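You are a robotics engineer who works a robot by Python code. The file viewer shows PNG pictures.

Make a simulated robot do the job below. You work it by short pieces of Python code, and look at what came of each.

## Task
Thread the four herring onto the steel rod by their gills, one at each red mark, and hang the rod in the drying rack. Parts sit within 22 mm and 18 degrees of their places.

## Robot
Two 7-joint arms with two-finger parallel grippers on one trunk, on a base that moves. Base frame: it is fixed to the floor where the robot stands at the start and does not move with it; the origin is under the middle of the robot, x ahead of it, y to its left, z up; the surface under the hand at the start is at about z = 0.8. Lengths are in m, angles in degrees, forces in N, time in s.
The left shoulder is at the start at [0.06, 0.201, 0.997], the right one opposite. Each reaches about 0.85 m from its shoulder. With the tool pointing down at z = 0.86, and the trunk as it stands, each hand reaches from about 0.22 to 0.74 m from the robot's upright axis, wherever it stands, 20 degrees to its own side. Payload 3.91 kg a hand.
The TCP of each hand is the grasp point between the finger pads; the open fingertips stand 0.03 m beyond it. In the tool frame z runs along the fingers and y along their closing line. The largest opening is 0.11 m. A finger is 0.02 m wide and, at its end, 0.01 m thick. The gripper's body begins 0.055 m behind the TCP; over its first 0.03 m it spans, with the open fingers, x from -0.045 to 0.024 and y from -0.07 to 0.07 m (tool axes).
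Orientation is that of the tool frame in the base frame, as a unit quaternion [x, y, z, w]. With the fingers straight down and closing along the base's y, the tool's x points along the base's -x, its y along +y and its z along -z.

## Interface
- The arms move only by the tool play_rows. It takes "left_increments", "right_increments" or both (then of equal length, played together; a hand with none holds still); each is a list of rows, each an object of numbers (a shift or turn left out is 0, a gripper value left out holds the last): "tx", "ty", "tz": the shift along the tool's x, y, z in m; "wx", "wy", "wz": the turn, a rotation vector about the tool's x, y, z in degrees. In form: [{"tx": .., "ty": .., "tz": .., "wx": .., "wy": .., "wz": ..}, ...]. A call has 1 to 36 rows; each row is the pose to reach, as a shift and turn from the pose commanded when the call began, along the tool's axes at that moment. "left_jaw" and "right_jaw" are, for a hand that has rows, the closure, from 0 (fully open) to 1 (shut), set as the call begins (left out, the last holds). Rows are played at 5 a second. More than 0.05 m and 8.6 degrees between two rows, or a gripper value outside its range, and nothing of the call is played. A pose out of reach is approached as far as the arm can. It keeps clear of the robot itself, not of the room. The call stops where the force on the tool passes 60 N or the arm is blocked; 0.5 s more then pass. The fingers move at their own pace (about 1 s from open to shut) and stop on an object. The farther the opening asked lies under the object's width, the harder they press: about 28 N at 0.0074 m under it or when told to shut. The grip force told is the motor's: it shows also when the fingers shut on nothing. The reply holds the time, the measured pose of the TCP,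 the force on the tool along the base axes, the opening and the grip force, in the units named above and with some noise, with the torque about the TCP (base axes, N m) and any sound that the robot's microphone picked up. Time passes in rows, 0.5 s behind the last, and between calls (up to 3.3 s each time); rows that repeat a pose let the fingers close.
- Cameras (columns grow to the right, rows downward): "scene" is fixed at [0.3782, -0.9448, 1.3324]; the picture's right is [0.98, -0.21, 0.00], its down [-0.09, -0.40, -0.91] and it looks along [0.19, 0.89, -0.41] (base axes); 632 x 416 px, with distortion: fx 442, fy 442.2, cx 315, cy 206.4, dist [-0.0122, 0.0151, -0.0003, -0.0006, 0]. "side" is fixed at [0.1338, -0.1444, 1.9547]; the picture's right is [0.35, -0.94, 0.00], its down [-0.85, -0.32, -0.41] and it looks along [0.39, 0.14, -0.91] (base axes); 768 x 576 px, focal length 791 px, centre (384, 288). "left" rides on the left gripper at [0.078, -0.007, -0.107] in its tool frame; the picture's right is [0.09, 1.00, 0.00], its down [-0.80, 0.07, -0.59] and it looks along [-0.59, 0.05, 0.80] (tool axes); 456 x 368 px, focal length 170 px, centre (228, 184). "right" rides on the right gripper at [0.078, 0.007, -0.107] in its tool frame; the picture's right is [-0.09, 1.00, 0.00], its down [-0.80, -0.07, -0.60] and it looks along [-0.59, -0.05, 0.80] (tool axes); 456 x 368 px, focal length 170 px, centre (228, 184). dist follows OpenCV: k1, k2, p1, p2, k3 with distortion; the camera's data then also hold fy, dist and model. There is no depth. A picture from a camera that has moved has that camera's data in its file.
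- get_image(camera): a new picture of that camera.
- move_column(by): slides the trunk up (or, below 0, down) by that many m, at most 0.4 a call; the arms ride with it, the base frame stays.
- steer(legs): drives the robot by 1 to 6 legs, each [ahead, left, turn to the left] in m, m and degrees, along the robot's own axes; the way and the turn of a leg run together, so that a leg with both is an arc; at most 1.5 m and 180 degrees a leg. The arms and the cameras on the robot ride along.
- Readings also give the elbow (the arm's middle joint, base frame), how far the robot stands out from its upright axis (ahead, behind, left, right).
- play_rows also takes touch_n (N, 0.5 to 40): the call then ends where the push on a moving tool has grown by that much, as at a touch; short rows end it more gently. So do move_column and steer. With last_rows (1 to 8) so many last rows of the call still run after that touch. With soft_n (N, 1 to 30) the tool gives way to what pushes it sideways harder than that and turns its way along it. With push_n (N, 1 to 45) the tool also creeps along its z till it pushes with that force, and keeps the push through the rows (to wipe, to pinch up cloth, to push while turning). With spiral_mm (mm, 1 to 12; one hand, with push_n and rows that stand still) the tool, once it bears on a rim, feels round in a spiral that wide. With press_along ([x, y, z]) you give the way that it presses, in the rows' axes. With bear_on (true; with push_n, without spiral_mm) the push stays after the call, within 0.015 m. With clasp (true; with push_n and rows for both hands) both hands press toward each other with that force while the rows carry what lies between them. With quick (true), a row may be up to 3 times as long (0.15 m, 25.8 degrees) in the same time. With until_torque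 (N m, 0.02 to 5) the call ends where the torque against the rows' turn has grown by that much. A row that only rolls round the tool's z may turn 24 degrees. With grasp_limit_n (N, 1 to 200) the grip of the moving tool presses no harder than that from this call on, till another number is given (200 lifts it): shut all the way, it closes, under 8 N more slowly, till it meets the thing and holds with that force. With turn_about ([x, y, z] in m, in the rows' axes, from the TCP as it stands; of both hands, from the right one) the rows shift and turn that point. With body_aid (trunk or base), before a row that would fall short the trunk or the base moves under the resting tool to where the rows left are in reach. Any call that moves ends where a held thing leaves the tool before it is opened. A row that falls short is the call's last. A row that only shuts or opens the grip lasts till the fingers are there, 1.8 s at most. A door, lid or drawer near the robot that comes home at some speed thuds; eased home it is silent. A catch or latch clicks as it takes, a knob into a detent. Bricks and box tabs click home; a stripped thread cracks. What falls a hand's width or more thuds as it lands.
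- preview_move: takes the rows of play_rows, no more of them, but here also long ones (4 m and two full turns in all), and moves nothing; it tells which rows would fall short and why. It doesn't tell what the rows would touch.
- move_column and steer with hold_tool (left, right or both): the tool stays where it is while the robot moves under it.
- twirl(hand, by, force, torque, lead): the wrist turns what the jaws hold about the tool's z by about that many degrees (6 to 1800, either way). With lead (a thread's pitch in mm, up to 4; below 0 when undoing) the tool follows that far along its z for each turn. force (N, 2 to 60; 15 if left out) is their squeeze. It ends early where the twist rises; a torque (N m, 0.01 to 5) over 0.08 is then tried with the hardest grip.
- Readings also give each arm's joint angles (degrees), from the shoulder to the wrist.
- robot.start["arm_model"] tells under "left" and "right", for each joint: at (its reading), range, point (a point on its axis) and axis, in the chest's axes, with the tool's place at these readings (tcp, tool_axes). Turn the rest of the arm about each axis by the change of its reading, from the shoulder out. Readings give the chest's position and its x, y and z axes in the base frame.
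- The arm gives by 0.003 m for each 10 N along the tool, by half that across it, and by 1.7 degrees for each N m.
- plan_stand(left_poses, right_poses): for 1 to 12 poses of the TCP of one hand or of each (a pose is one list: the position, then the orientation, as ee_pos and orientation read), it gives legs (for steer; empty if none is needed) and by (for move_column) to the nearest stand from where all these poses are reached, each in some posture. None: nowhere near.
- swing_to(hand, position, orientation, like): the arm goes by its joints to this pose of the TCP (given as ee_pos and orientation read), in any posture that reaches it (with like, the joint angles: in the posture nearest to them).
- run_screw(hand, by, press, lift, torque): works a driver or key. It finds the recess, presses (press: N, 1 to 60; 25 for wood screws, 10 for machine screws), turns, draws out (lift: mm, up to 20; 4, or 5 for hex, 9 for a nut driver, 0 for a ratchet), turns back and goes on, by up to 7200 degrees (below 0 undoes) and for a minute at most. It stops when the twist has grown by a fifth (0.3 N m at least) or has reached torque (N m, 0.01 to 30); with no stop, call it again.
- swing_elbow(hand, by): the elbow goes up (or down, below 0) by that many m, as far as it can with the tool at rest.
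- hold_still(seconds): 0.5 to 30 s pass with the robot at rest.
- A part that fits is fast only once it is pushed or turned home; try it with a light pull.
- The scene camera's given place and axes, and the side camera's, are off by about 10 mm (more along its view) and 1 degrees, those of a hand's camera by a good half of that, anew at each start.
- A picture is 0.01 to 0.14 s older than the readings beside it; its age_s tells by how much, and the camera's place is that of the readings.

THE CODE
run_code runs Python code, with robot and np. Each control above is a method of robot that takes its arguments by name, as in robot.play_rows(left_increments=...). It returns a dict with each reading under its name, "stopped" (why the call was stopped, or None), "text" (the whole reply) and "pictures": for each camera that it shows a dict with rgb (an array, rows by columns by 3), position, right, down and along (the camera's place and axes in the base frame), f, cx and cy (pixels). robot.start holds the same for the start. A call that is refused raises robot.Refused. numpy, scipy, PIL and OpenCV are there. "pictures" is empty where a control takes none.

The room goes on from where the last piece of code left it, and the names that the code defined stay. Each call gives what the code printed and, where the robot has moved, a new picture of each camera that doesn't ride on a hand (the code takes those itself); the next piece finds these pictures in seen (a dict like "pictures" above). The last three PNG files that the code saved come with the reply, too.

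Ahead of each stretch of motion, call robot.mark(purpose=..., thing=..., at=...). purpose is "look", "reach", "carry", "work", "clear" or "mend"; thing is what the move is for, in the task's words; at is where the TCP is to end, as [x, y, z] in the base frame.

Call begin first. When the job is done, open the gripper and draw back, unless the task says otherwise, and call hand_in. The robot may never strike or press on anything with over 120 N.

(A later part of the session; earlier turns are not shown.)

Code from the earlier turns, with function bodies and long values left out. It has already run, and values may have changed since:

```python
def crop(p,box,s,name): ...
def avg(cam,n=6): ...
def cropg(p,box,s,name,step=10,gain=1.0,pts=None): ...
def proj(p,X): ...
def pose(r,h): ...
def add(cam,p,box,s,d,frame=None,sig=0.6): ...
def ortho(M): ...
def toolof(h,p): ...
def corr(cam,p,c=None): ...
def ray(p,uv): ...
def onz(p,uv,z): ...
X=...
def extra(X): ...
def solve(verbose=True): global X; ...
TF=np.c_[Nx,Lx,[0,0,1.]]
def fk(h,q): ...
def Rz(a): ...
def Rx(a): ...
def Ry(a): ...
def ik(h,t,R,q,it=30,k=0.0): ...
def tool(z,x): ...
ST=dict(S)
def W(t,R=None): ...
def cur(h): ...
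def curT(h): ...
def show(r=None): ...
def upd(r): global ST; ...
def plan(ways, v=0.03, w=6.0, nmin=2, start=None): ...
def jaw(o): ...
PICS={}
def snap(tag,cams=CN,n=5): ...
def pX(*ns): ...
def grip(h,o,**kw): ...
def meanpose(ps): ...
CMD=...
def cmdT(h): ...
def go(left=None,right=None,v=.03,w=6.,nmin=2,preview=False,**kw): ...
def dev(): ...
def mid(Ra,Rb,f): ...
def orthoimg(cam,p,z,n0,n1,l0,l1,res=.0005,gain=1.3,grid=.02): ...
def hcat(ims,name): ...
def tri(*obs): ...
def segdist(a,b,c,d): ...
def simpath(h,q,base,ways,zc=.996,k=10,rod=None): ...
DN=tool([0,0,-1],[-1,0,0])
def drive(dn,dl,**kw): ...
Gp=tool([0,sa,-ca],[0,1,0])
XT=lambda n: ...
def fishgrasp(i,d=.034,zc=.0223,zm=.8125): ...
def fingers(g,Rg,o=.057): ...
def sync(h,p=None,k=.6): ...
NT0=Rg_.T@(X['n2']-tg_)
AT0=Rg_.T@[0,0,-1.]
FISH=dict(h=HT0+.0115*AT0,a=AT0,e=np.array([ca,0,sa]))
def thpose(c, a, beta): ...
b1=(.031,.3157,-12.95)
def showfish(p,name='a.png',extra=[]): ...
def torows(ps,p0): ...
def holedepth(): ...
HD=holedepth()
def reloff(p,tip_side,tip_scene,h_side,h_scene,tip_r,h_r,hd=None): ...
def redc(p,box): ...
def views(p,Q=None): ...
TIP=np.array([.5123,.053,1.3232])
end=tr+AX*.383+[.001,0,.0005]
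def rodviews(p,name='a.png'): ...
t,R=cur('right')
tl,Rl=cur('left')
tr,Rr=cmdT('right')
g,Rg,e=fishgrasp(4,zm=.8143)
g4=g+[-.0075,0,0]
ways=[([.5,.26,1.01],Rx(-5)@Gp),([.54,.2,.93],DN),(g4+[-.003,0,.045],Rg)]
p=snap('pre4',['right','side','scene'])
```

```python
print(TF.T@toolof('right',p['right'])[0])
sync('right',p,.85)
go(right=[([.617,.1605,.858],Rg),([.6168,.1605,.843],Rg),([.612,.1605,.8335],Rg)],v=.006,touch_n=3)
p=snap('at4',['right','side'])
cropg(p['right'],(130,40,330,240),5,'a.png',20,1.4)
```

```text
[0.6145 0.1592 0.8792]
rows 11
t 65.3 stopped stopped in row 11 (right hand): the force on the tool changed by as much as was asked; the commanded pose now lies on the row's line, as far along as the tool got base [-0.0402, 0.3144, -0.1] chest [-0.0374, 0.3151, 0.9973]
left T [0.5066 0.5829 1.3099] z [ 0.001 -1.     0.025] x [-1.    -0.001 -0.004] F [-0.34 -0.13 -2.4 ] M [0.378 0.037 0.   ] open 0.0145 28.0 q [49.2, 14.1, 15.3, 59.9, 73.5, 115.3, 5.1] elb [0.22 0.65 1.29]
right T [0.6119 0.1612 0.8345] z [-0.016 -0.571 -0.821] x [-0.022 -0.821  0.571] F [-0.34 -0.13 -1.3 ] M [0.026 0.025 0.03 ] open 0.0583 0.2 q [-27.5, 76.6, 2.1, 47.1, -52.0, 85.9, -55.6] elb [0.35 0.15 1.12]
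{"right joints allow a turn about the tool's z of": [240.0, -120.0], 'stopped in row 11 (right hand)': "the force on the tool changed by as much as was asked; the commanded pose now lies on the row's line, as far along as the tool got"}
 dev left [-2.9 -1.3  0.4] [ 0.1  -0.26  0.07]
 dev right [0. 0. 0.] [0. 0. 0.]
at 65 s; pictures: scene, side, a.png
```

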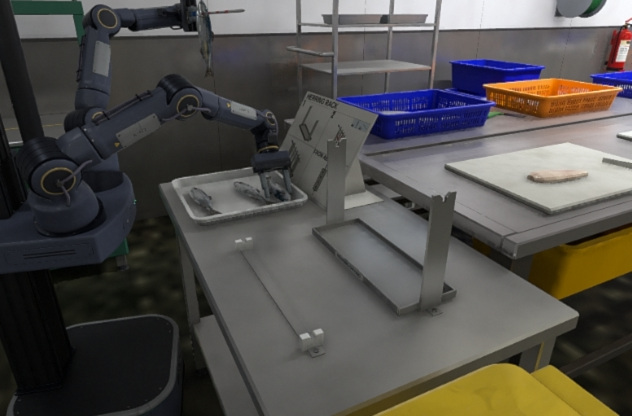

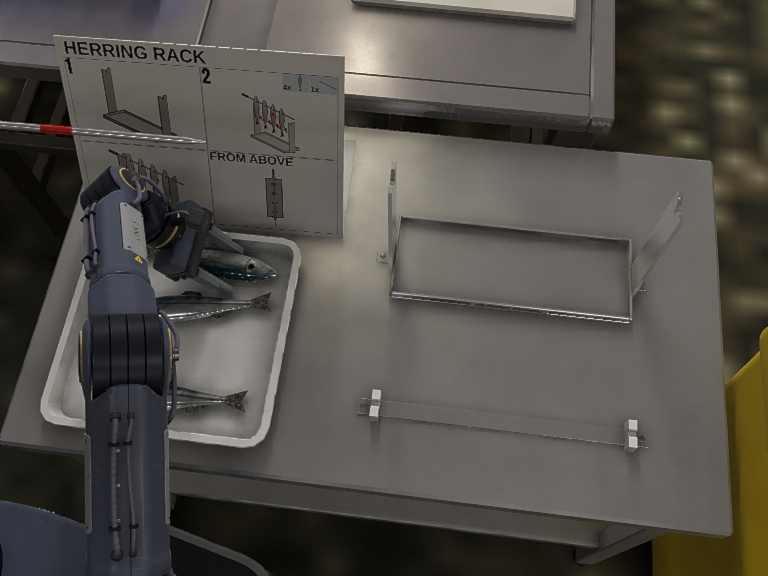

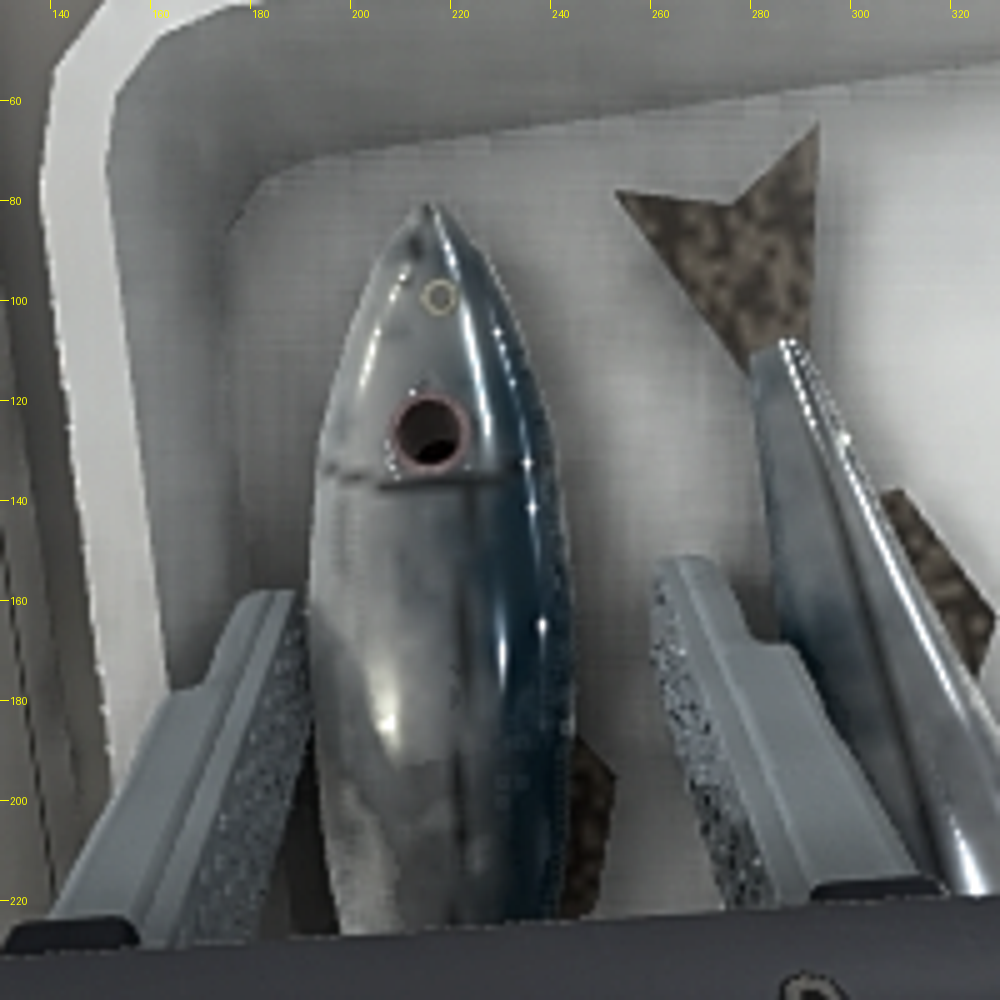

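```python
sync('right',p,.5); tr,Rr=cmdT('right'); c=tr+Rr@[0,-.029,.0223]
go(right=[(c+Rz(-4)@(tr-c)+[0,0,-.0007],Rz(-4)@Rr)],nmin=5,right_jaw=1.0,grasp_limit_n=18)
p=snap('grip4',['right','side','scene'])
showfish(p)
hcat([cropg(p['side'],(165,120,225,160),10,None,10,1.3),cropg(p['scene'],(200,0,260,40),10,None,10,1.0)],'b.png')
```

```text
rows 5
t 66.7 stopped None base [-0.0402, 0.3144, -0.1] chest [-0.0375, 0.3151, 0.9974]
left T [0.5064 0.583  1.31  ] z [ 0.001 -1.     0.025] x [-1.    -0.001 -0.004] F [-0.13 -0.58 -2.6 ] M [0.426 0.026 0.05 ] open 0.0145 28.3 q [49.2, 14.1, 15.3, 59.9, 73.5, 115.3, 5.1] elb [0.22 0.65 1.29]
right T [0.6134 0.1638 0.8341] z [-0.06  -0.573 -0.817] x [-0.081 -0.813  0.576] F [-0.03 -1.02  3.1 ] M [ 0.001 -0.041  0.05 ] open 0.044 14.8 q [-27.6, 78.7, 1.9, 42.9, -50.6, 89.1, -54.0] elb [0.36 0.16 1.11]
{"right joints allow a turn about the tool's z of": [240.0, -120.0]}
 dev left [-3.1 -1.2  0.5] [ 0.1  -0.26  0.07]
 dev right [0.1 0.2 0.3] [-0.35  0.08 -0.19]
at 67 s; pictures: scene, side, a.png, b.png
```

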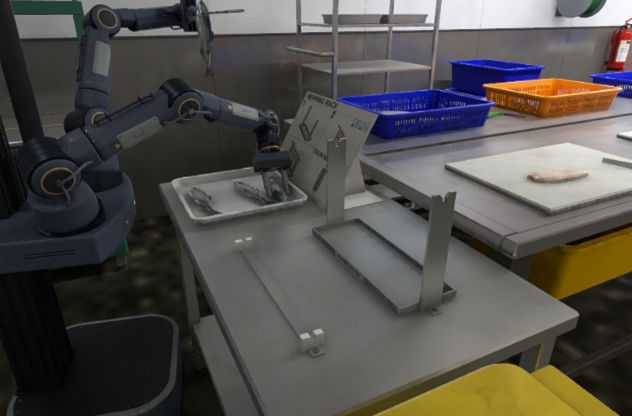

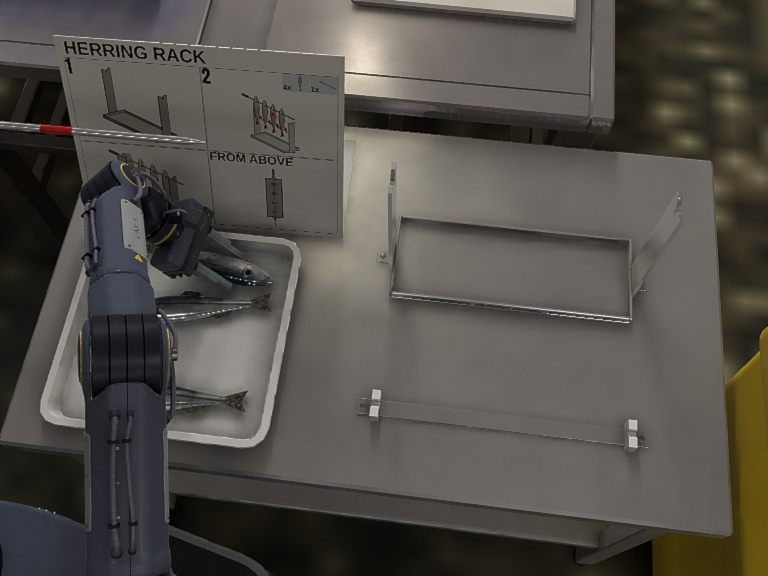

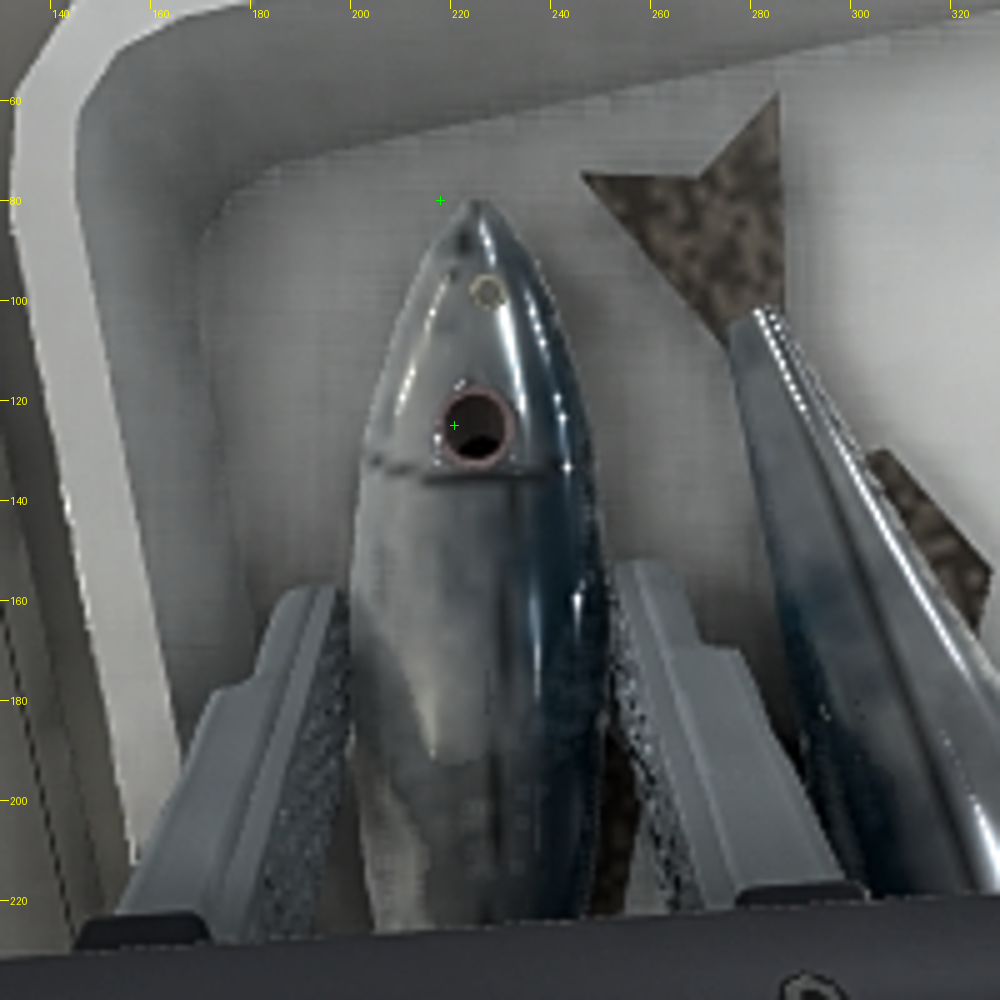

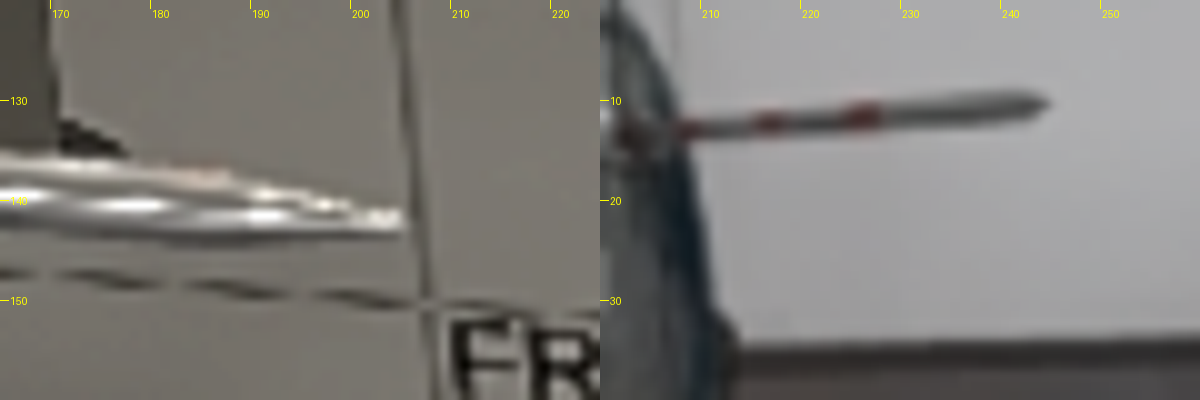

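```python
pg=PICS['grip2']['right']; ND=np.linalg.norm(X['n2']-corr('right',pg)['position'])
def setfish(p,huv,nuv):
    q=corr('right',p['right']); t,R=toolof('right',p['right'])
    o,d=ray(q,huv); h=R.T@(o+d*HD-t); o,d=ray(q,nuv); n=R.T@(o+d*ND-t)
    e=n-h; e-=AT0*(e@AT0); e/=np.linalg.norm(e)
    FISH.update(h=h+.0105*AT0,a=AT0,e=e); print(FISH)
setfish(p,(225.6,125.4),(225.3,79.8))
TIP,e=tri(('side',p['side'],(205.6,142.2)),('scene',p['scene'],(245,10.3)))
def axis():
    a=np.array([.5083,.582,1.3105])-TIP; return a/np.linalg.norm(a)
AX=axis(); print(TIP,e,AX)
OFF=np.array([.0033,-.006,-.0013])
pre=thpose(TIP-AX*.024-OFF,AX,0)
tr,Rr=cmdT('right')
ways=[(tr+[-.003,0,.04],Rr),([.5,.07,.96],DN),([.49,.01,1.08],Rx(10)@Gp),pre]
ps,_=plan({'right':[W(*w) for w in ways]},.032,8.55,start=CMD)
for t,R in ps['right'][:14]+ps['right'][-6:]: print(TF.T@t,TF.T@(t+R@NT0),TF.T@(t+R@(FISH['h']-.19*FISH['e'])))
r=go(right=ways,v=.032,w=8.55,preview=True)
```

```text
{'h': array([0.0263, 0.0032, 0.0425]), 'a': array([-0.5741,  0.0025,  0.8188]), 'e': array([0.8174, 0.0585, 0.573 ])}
[0.5126 0.0533 1.3196] [np.float64(0.0), np.float64(0.0)] [-0.0082  0.9998 -0.0173]
[0.6128 0.1636 0.8399] [0.6048 0.0778 0.8209] [0.6346 0.306  0.8206]
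[0.6108 0.1627 0.853 ] [0.6015 0.0771 0.8336] [0.6347 0.3048 0.8346]
[0.6055 0.159  0.8687] [0.592  0.0744 0.8476] [0.6377 0.2999 0.8532]
[0.5974 0.1527 0.8832] [0.5765 0.0704 0.859 ] [0.6435 0.2901 0.8733]
[0.5873 0.1441 0.8918] [0.5571 0.0662 0.8632] [0.6511 0.2746 0.8898]
[0.5769 0.1353 0.8999] [0.5382 0.0634 0.8665] [0.6575 0.2561 0.9065]
[0.5666 0.1266 0.9079] [0.5204 0.0618 0.8698] [0.662  0.2351 0.9234]
[0.5563 0.1178 0.916 ] [0.5039 0.0613 0.873 ] [0.6643 0.212  0.9404]
[0.546  0.109  0.9241] [0.4887 0.0618 0.8764] [0.6641 0.1869 0.9573]
[0.5356 0.1003 0.9321] [0.475  0.063  0.8799] [0.6612 0.1602 0.9739]
[0.5253 0.0915 0.9402] [0.4629 0.0647 0.8838] [0.6555 0.1325 0.99  ]
[0.515  0.0827 0.9483] [0.4525 0.0667 0.8881] [0.647  0.104  1.0054]
[0.5067 0.0747 0.9568] [0.4443 0.0696 0.8946] [0.6386 0.0759 1.0178]
[0.5012 0.0678 0.966 ] [0.4385 0.0737 0.9041] [0.6323 0.0491 1.026 ]
[0.5021 0.013  1.2027] [0.4984 0.0728 1.2675] [ 0.4998 -0.043   1.0686]
[0.5041 0.0135 1.2235] [0.4999 0.0632 1.2964] [ 0.5027 -0.0223  1.0827]
[0.5062 0.014  1.2444] [0.5014 0.0524 1.3237] [ 0.5055 -0.0007  1.0998]
[0.5078 0.0144 1.2612] [0.5026 0.0432 1.3445] [0.5077 0.0169 1.1159]
[0.5089 0.0147 1.2717] [0.5034 0.0372 1.3568] [0.5091 0.0278 1.1269]
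[0.5093 0.0148 1.2757] [0.5037 0.0349 1.3614] [0.5096 0.032  1.1314]
rows 36
every row is in reach
at 67 s; pictures: scene, side
```

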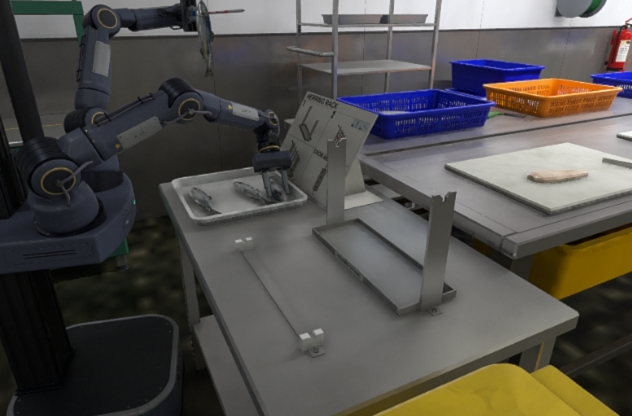

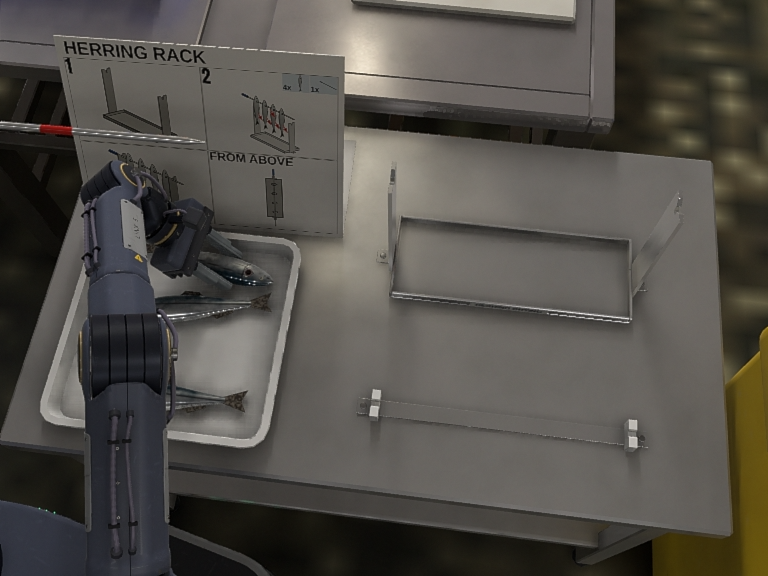

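```python
def clearance(ways,v,w):
    ps,_=plan({'right':[W(*x) for x in ways]},v,w,start=CMD); ps=ps['right']; m=9
    for (t0,R0),(t1,R1) in zip(ps,ps[1:]):
        for f in(0,.25,.5,.75,1):
            t=t0+(t1-t0)*f;R=mid(R0,R1,f)
            for s,rad in((.04,.003),(.02,.009),(0,.012),(-.03,.014)):
                x=TF.T@(t+R@(FISH['h']+s*FISH['e']))-TIP; m=min(m,np.linalg.norm(x-AX*max(0,x@AX))-rad)
    return len(ps),m
ways=[(tr+[-.003,0,.04],Rr),([.5,.07,.96],DN),([.49,.0,1.08],Rx(10)@Gp),(pre[0]+[0,-.02,-.05],Rx(-14)@pre[1]),pre]
n,m=clearance(ways,.033,8.55); print(n,m)
if n<=36 and m>.005:
    robot.mark(purpose='carry',thing='herring',at=list(W(pre[0])))
    go(right=ways,v=.033,w=8.55)
    p=snap('line4'); views(p)
```

```text
36 0.006341481911251518
rows 36
t 74.9 stopped None base [-0.0402, 0.3144, -0.1] chest [-0.0385, 0.3132, 0.9976]
left T [0.5065 0.5825 1.3104] z [ 0.001 -1.     0.025] x [-1.    -0.001 -0.004] F [-0.45 -0.62 -3.4 ] M [ 0.39   0.003 -0.01 ] open 0.0145 28.4 q [49.3, 14.3, 15.3, 59.6, 73.5, 115.4, 5.3] elb [0.22 0.65 1.29]
right T [0.5078 0.0152 1.2752] z [-0.04   0.83   0.557] x [-0.038 -0.558  0.829] F [ 1.2  -0.58 -1.7 ] M [-0.024 -0.015  0.   ] open 0.044 14.8 q [24.5, 42.7, 31.1, 60.1, 82.3, 102.8, 86.6] elb [ 0.21 -0.11  1.2 ]
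{"right joints allow a turn about the tool's z of": [80.0, -260.0]}
 dev left [-3.  -1.8  0.9] [ 0.1  -0.26  0.07]
 dev right [-1.5  0.4 -0.5] [-0.13  0.23  0.  ]
at 75 s; pictures: scene, side, a.png, b.png
```

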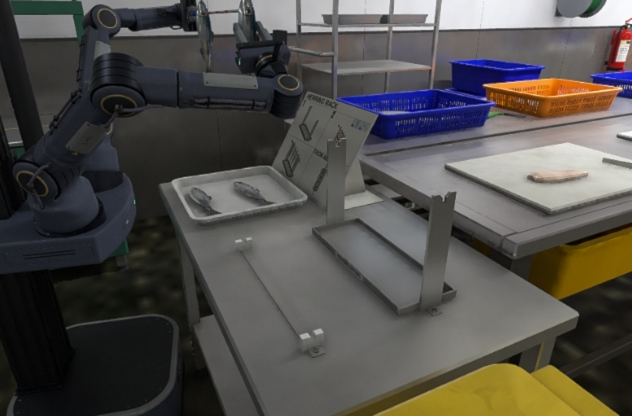

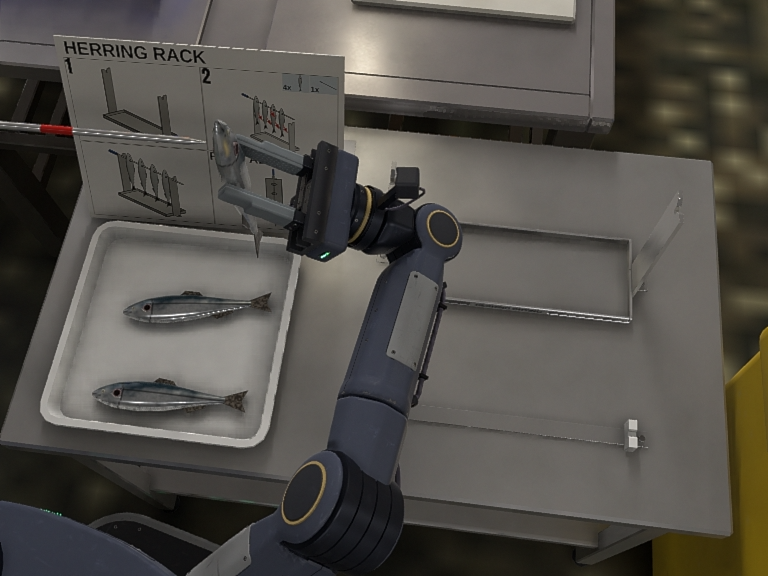

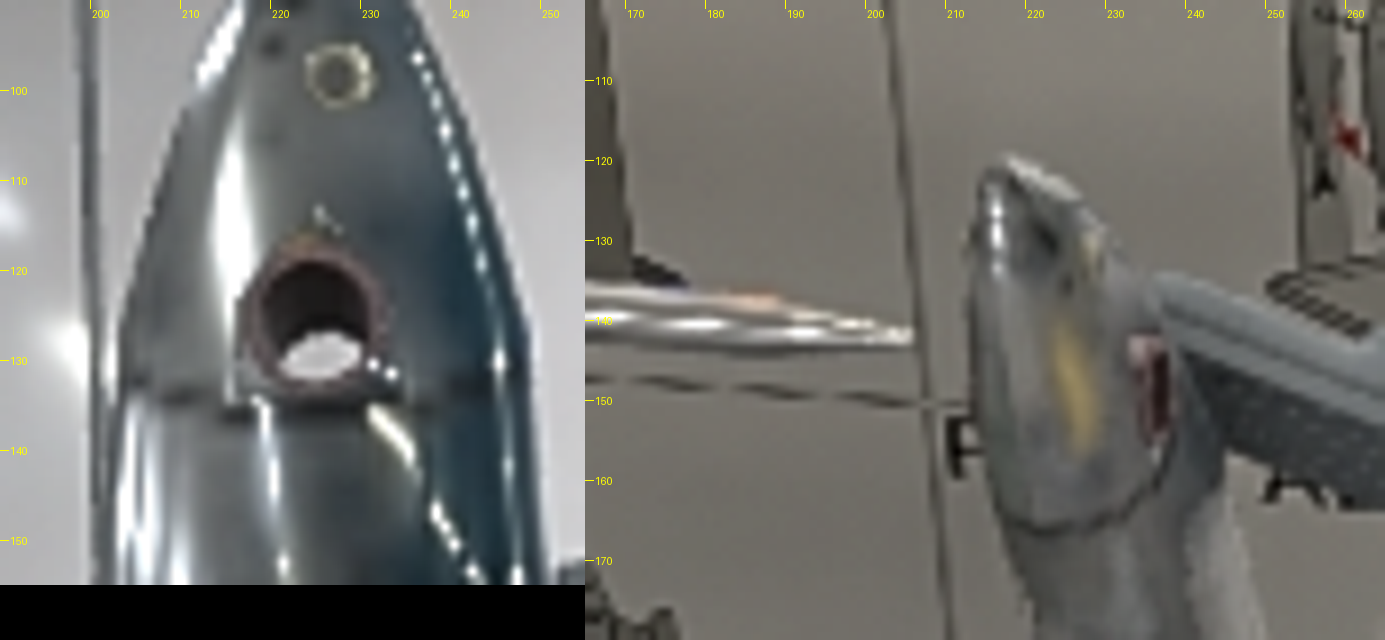

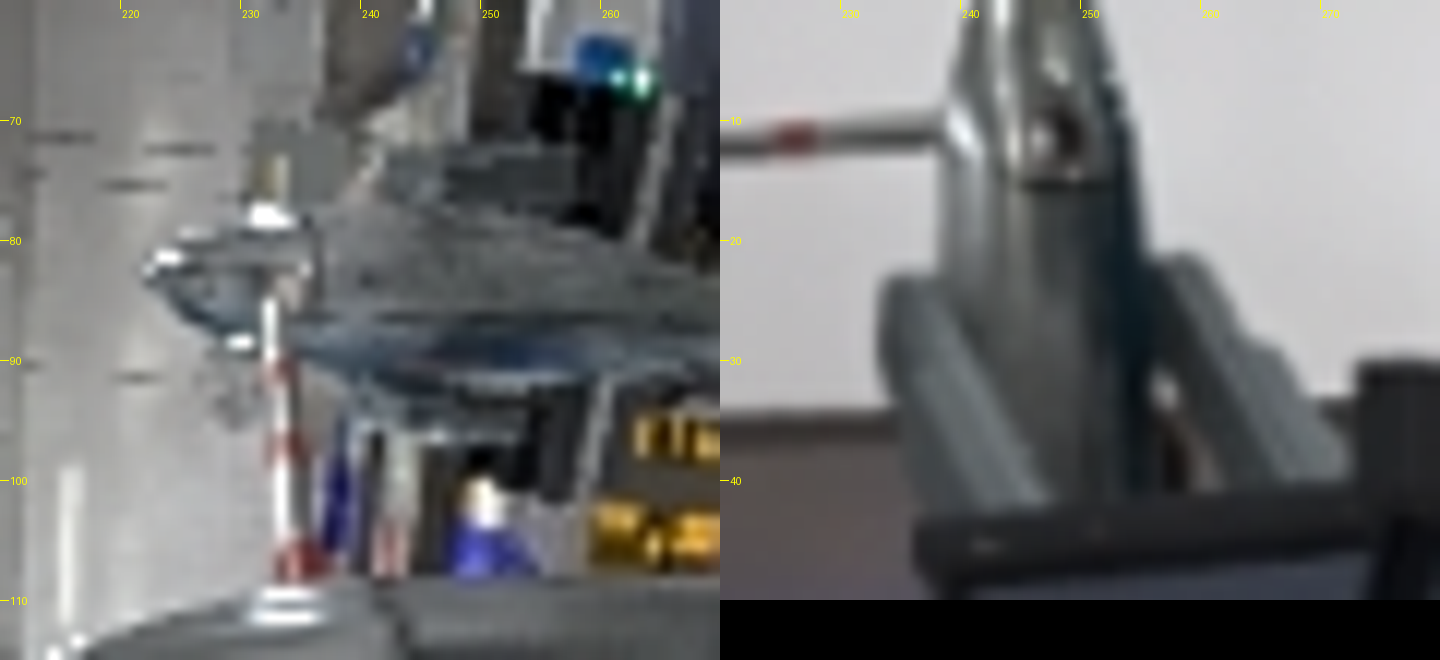

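```python
def feed(p,tip_side,tip_scene,h_side,h_scene,smark,k=.9):
    global TIP,AX,REST
    TIP,e0=tri(('side',p['side'],tip_side),('scene',p['scene'],tip_scene)); AX=axis()
    hh,e=tri(('side',p['side'],h_side),('scene',p['scene'],h_scene)); d=TIP-hh; lat=d-AX*(d@AX); print(TIP,e0,hh,e,d*1000,lat*1000)
    assert np.linalg.norm(lat)<.012
    tr,Rr=cmdT('right'); total=d@AX-.0105+smark; REST=total-.05
    robot.mark(purpose='work',thing='herring onto the steel rod',at=list(W(tr+lat+AX*total)))
    go(right=[(tr+k*lat+AX*.003,Rr),(tr+k*lat+AX*.05,Rr)],v=.005,touch_n=3)
feed(p,(206.2,142.3),(245,10.2),(236.4,149.0),(248.5,11.6),.324)
p=snap('in4'); views(p)
```

```text
[0.5124 0.0526 1.3199] [np.float64(0.0), np.float64(0.0)] [0.5107 0.0237 1.3169] [np.float64(0.3), np.float64(0.3)] [ 1.7942 28.9167  2.9398] [2.0201 0.0768 3.4492]
rows 14
t 77.8 stopped None base [-0.0402, 0.3144, -0.1] chest [-0.0385, 0.3134, 0.9976]
left T [0.5065 0.5826 1.3104] z [ 0.001 -1.     0.025] x [-1.    -0.001 -0.004] F [-0.28 -0.76 -2.3 ] M [ 0.451 -0.     0.04 ] open 0.0145 27.8 q [49.3, 14.3, 15.3, 59.6, 73.5, 115.4, 5.3] elb [0.22 0.65 1.29]
right T [0.5109 0.065  1.277 ] z [-0.042  0.829  0.558] x [-0.039 -0.559  0.828] F [ 0.16  0.68 -0.9 ] M [-0.063 -0.006  0.02 ] open 0.044 14.9 q [21.1, 41.0, 31.9, 66.2, 82.4, 97.8, 81.3] elb [ 0.21 -0.1   1.21]
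{"right joints allow a turn about the tool's z of": [90.0, -250.0]}
 dev left [-2.9 -1.6  0.9] [ 0.1  -0.26  0.07]
 dev right [ 0.3  0.2 -0.9] [-0.07  0.15  0.05]
at 78 s; pictures: scene, side, a.png, b.png
```

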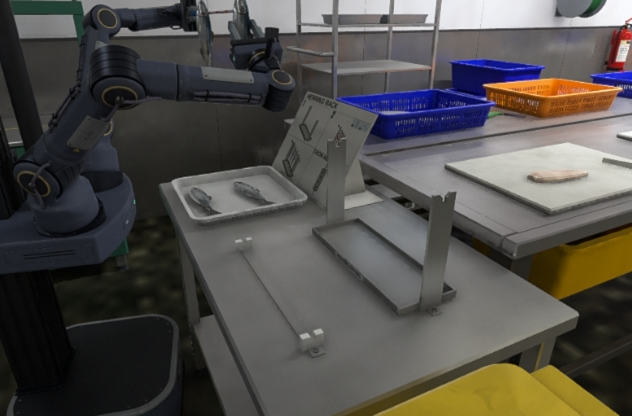

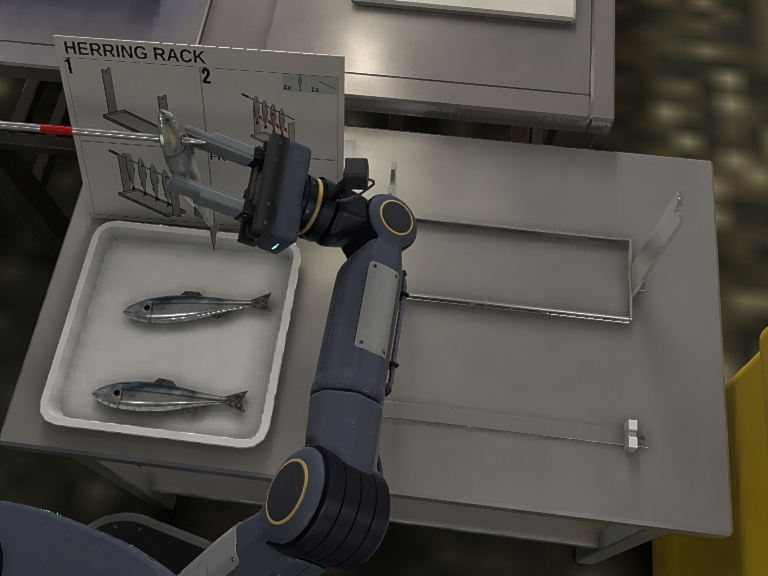

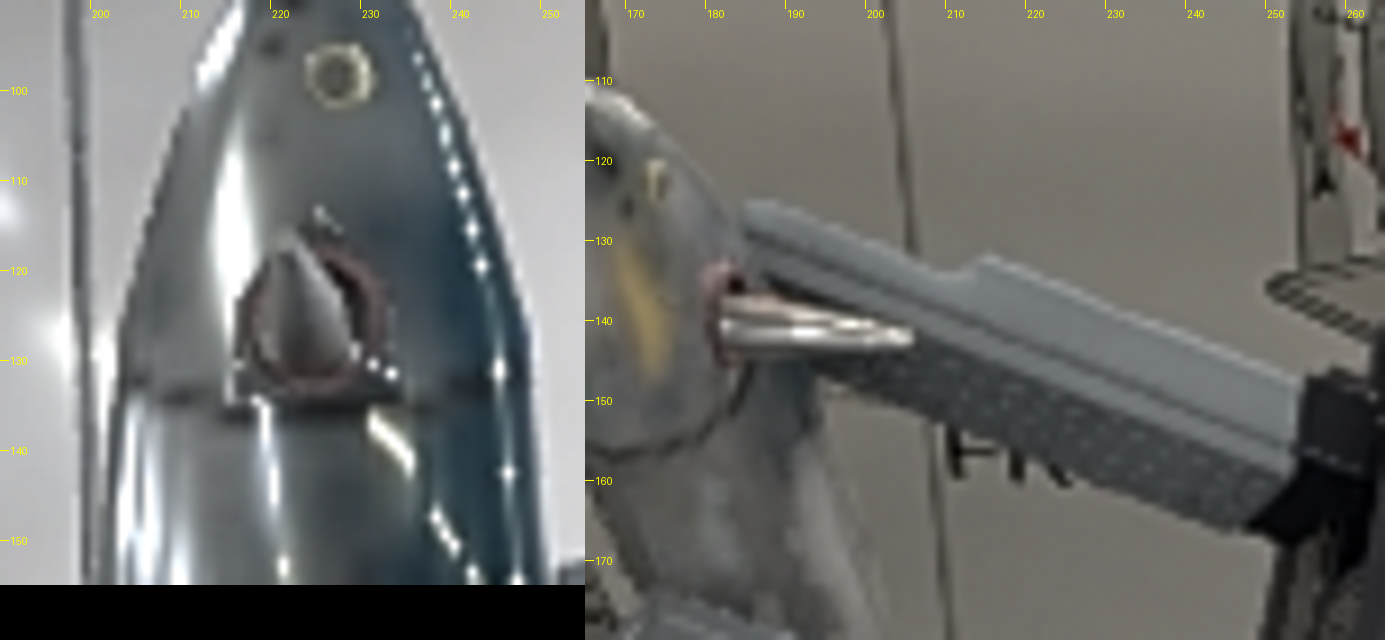

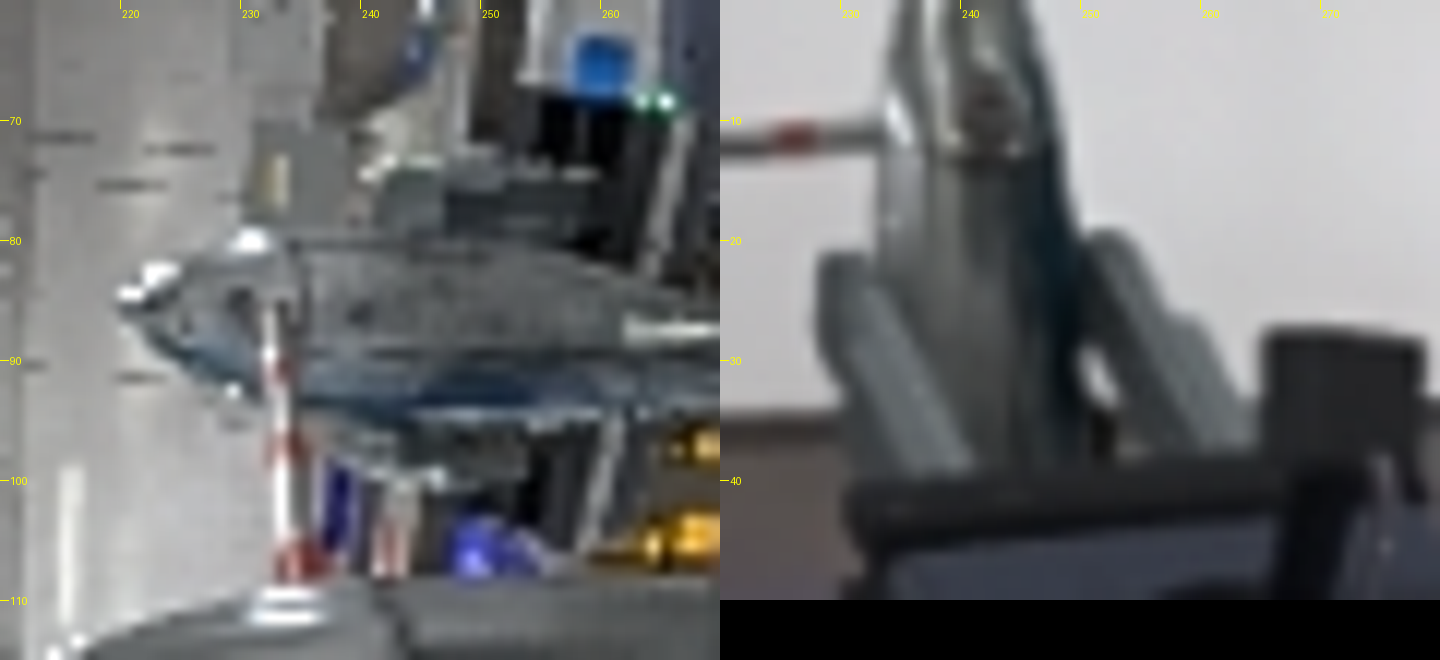

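```python
tr,Rr=cmdT('right'); end=tr+AX*REST
go(right=[(end-AX*.03+[-.001,0,-.0025],Rr),(end+[-.001,0,-.006],Rr)],v=.018)
p=snap('m2'); rodviews(p)
t,R=cur('right'); tl,Rl=cur('left'); print('hole in left tool',Rl.T@(t+R@FISH['h']-tl))
```

```text
rows 20
t 82.6 stopped None base [-0.0402, 0.3144, -0.1] chest [-0.0404, 0.3154, 0.9973]
left T [0.5065 0.5833 1.31  ] z [-0.    -1.     0.022] x [-1.     0.    -0.003] F [-1.6  -0.25 -3.4 ] M [ 0.543 -0.001 -0.15 ] open 0.0145 27.8 q [49.2, 14.3, 15.3, 59.4, 73.3, 115.6, 5.4] elb [0.23 0.66 1.28]
right T [0.5067 0.3585 1.2667] z [-0.042  0.828  0.558] x [-0.038 -0.56   0.828] F [0.54 1.01 0.2 ] M [-0.036 -0.023  0.   ] open 0.044 14.9 q [-5.2, 48.2, 37.5, 78.9, 89.4, 68.4, 54.5] elb [ 0.28 -0.    1.22]
{"right joints allow a turn about the tool's z of": [110.0, -220.0]}
 dev left [-3.  -1.   0.5] [ 0.27 -0.19 -0.01]
 dev right [-0.7  1.4 -0. ] [-0.03  0.19  0.11]
hole in left tool [-0.0007  0.0021  0.2042]
at 83 s; pictures: scene, side, a.png
```

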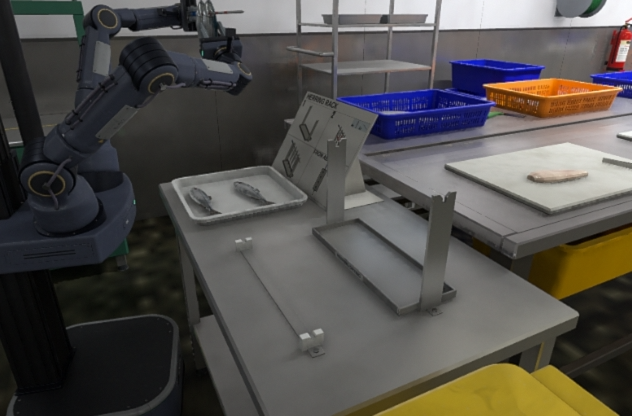

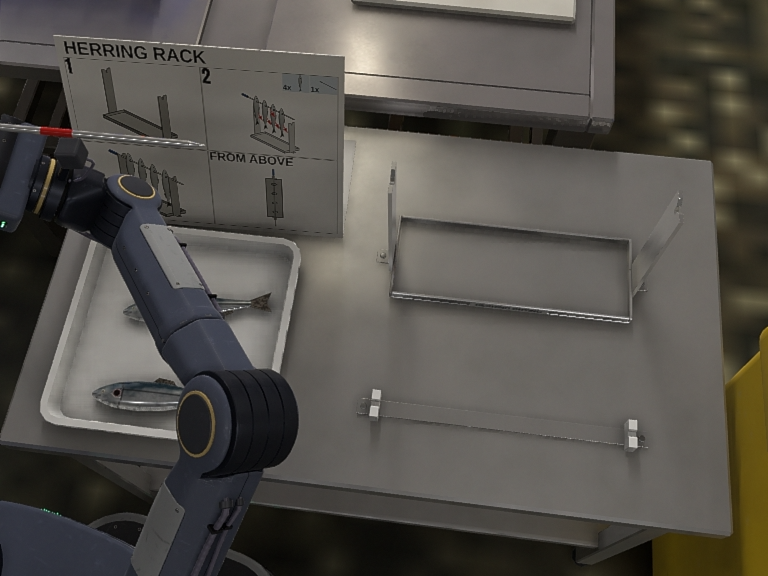

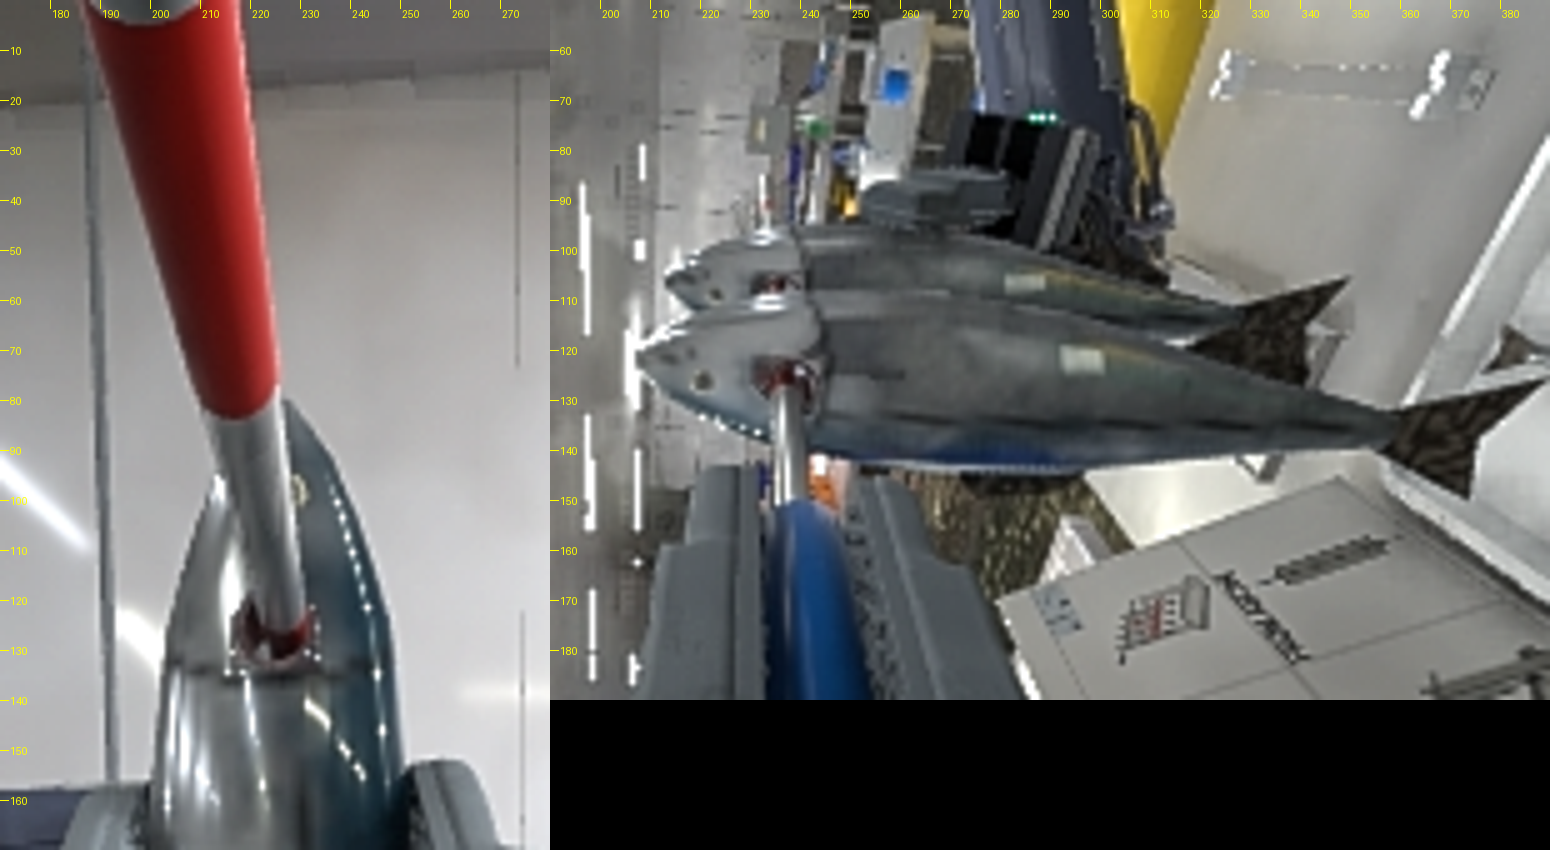

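```python
def nextfish(i):
    global g,Rg,p
    tr,Rr=cmdT('right'); g,Rg,e=fishgrasp(i,zm=.8152); print(g,e)
    ways=[(tr+[0,-.05,-.03],Rr),(np.array([(tr[0]+g[0])/2,g[1]-.01,1.06]),mid(Rr,Rg,.5)),(g+[0,0,.04],Rg)]
    r=go(right=ways,v=.035,w=8,preview=True); assert 'every row' in r['text']
    robot.mark(purpose='clear',thing='herring',at=list(W(ways[0][0])))
    grip('right',.058)
    robot.mark(purpose='reach',thing='herring',at=list(W(g)))
    go(right=ways,v=.035,w=8)
    p=snap(f'pre{i}')
    cropg(p['right'],(130,40,330,240),5,'a.png',20,1.4,proj(corr('right',p['right']),np.vstack([fingers(g,Rg,.058),X[f'h{i}'],X[f'n{i}']])))
    hcat([orthoimg('right',p['right'],.814,g[0]-.06,g[0]+.06,g[1]-.03,g[1]+.11,res=.0002,grid=.01),cropg(p['left'],(190,50,390,190),4,None,10,1.2)],'b.png')
nextfish(3)
```

```text
[0.5374 0.2136 0.8335] [-0.1914  0.9815  0.    ]
rows 17
every row is in reach
t 83.4 stopped None base [-0.0402, 0.3144, -0.1] chest [-0.0404, 0.3154, 0.9973]
left T [0.5066 0.5834 1.31  ] z [ 0.003 -1.     0.016] x [-1.    -0.003 -0.001] F [-0.04 -0.19 -4.7 ] M [0.662 0.023 0.02 ] open 0.0145 27.6 q [49.2, 14.2, 15.2, 59.4, 73.2, 115.4, 5.3] elb [0.23 0.65 1.28]
right T [0.5079 0.3582 1.2672] z [-0.043  0.83   0.557] x [-0.04  -0.558  0.829] F [ 0.65 -0.76 -1.  ] M [ 0.008 -0.012  0.04 ] open 0.0582 0.1 q [-5.1, 48.2, 37.6, 79.0, 89.5, 68.5, 54.4] elb [ 0.28 -0.01  1.22]
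{'left_mean force': [-0.42, -0.06, -3.86], 'right_mean force': [0.16, 0.09, -0.18], "right joints allow a turn about the tool's z of": [110.0, -220.0]}
rows 17
t 87.3 stopped None base [-0.0402, 0.3144, -0.1] chest [-0.0395, 0.3151, 0.9973]
left T [0.5066 0.5833 1.31  ] z [ 0.003 -1.     0.016] x [-1.    -0.003 -0.004] F [-0.23  0.36 -3.4 ] M [ 0.643 -0.013  0.01 ] open 0.0145 28.0 q [49.2, 14.2, 15.2, 59.6, 73.1, 115.5, 5.2] elb [0.22 0.65 1.28]
right T [0.5377 0.215  0.8727] z [-0.11   0.563 -0.819] x [-0.149  0.805  0.574] F [0.31 0.44 0.8 ] M [-0.022 -0.005  0.01 ] open 0.0582 0.1 q [-14.9, 53.9, -3.1, 74.6, 19.5, 63.7, 71.1] elb [0.3  0.05 1.21]
{"right joints allow a turn about the tool's z of": [120.0, -290.0]}
 dev left [-2.9 -1.   0.5] [ 0.59 -0.23  0.15]
 dev right [ 0.3  1.5 -0.8] [-0.01  0.28 -0.34]
at 87 s; pictures: scene, side, a.png, b.png
```

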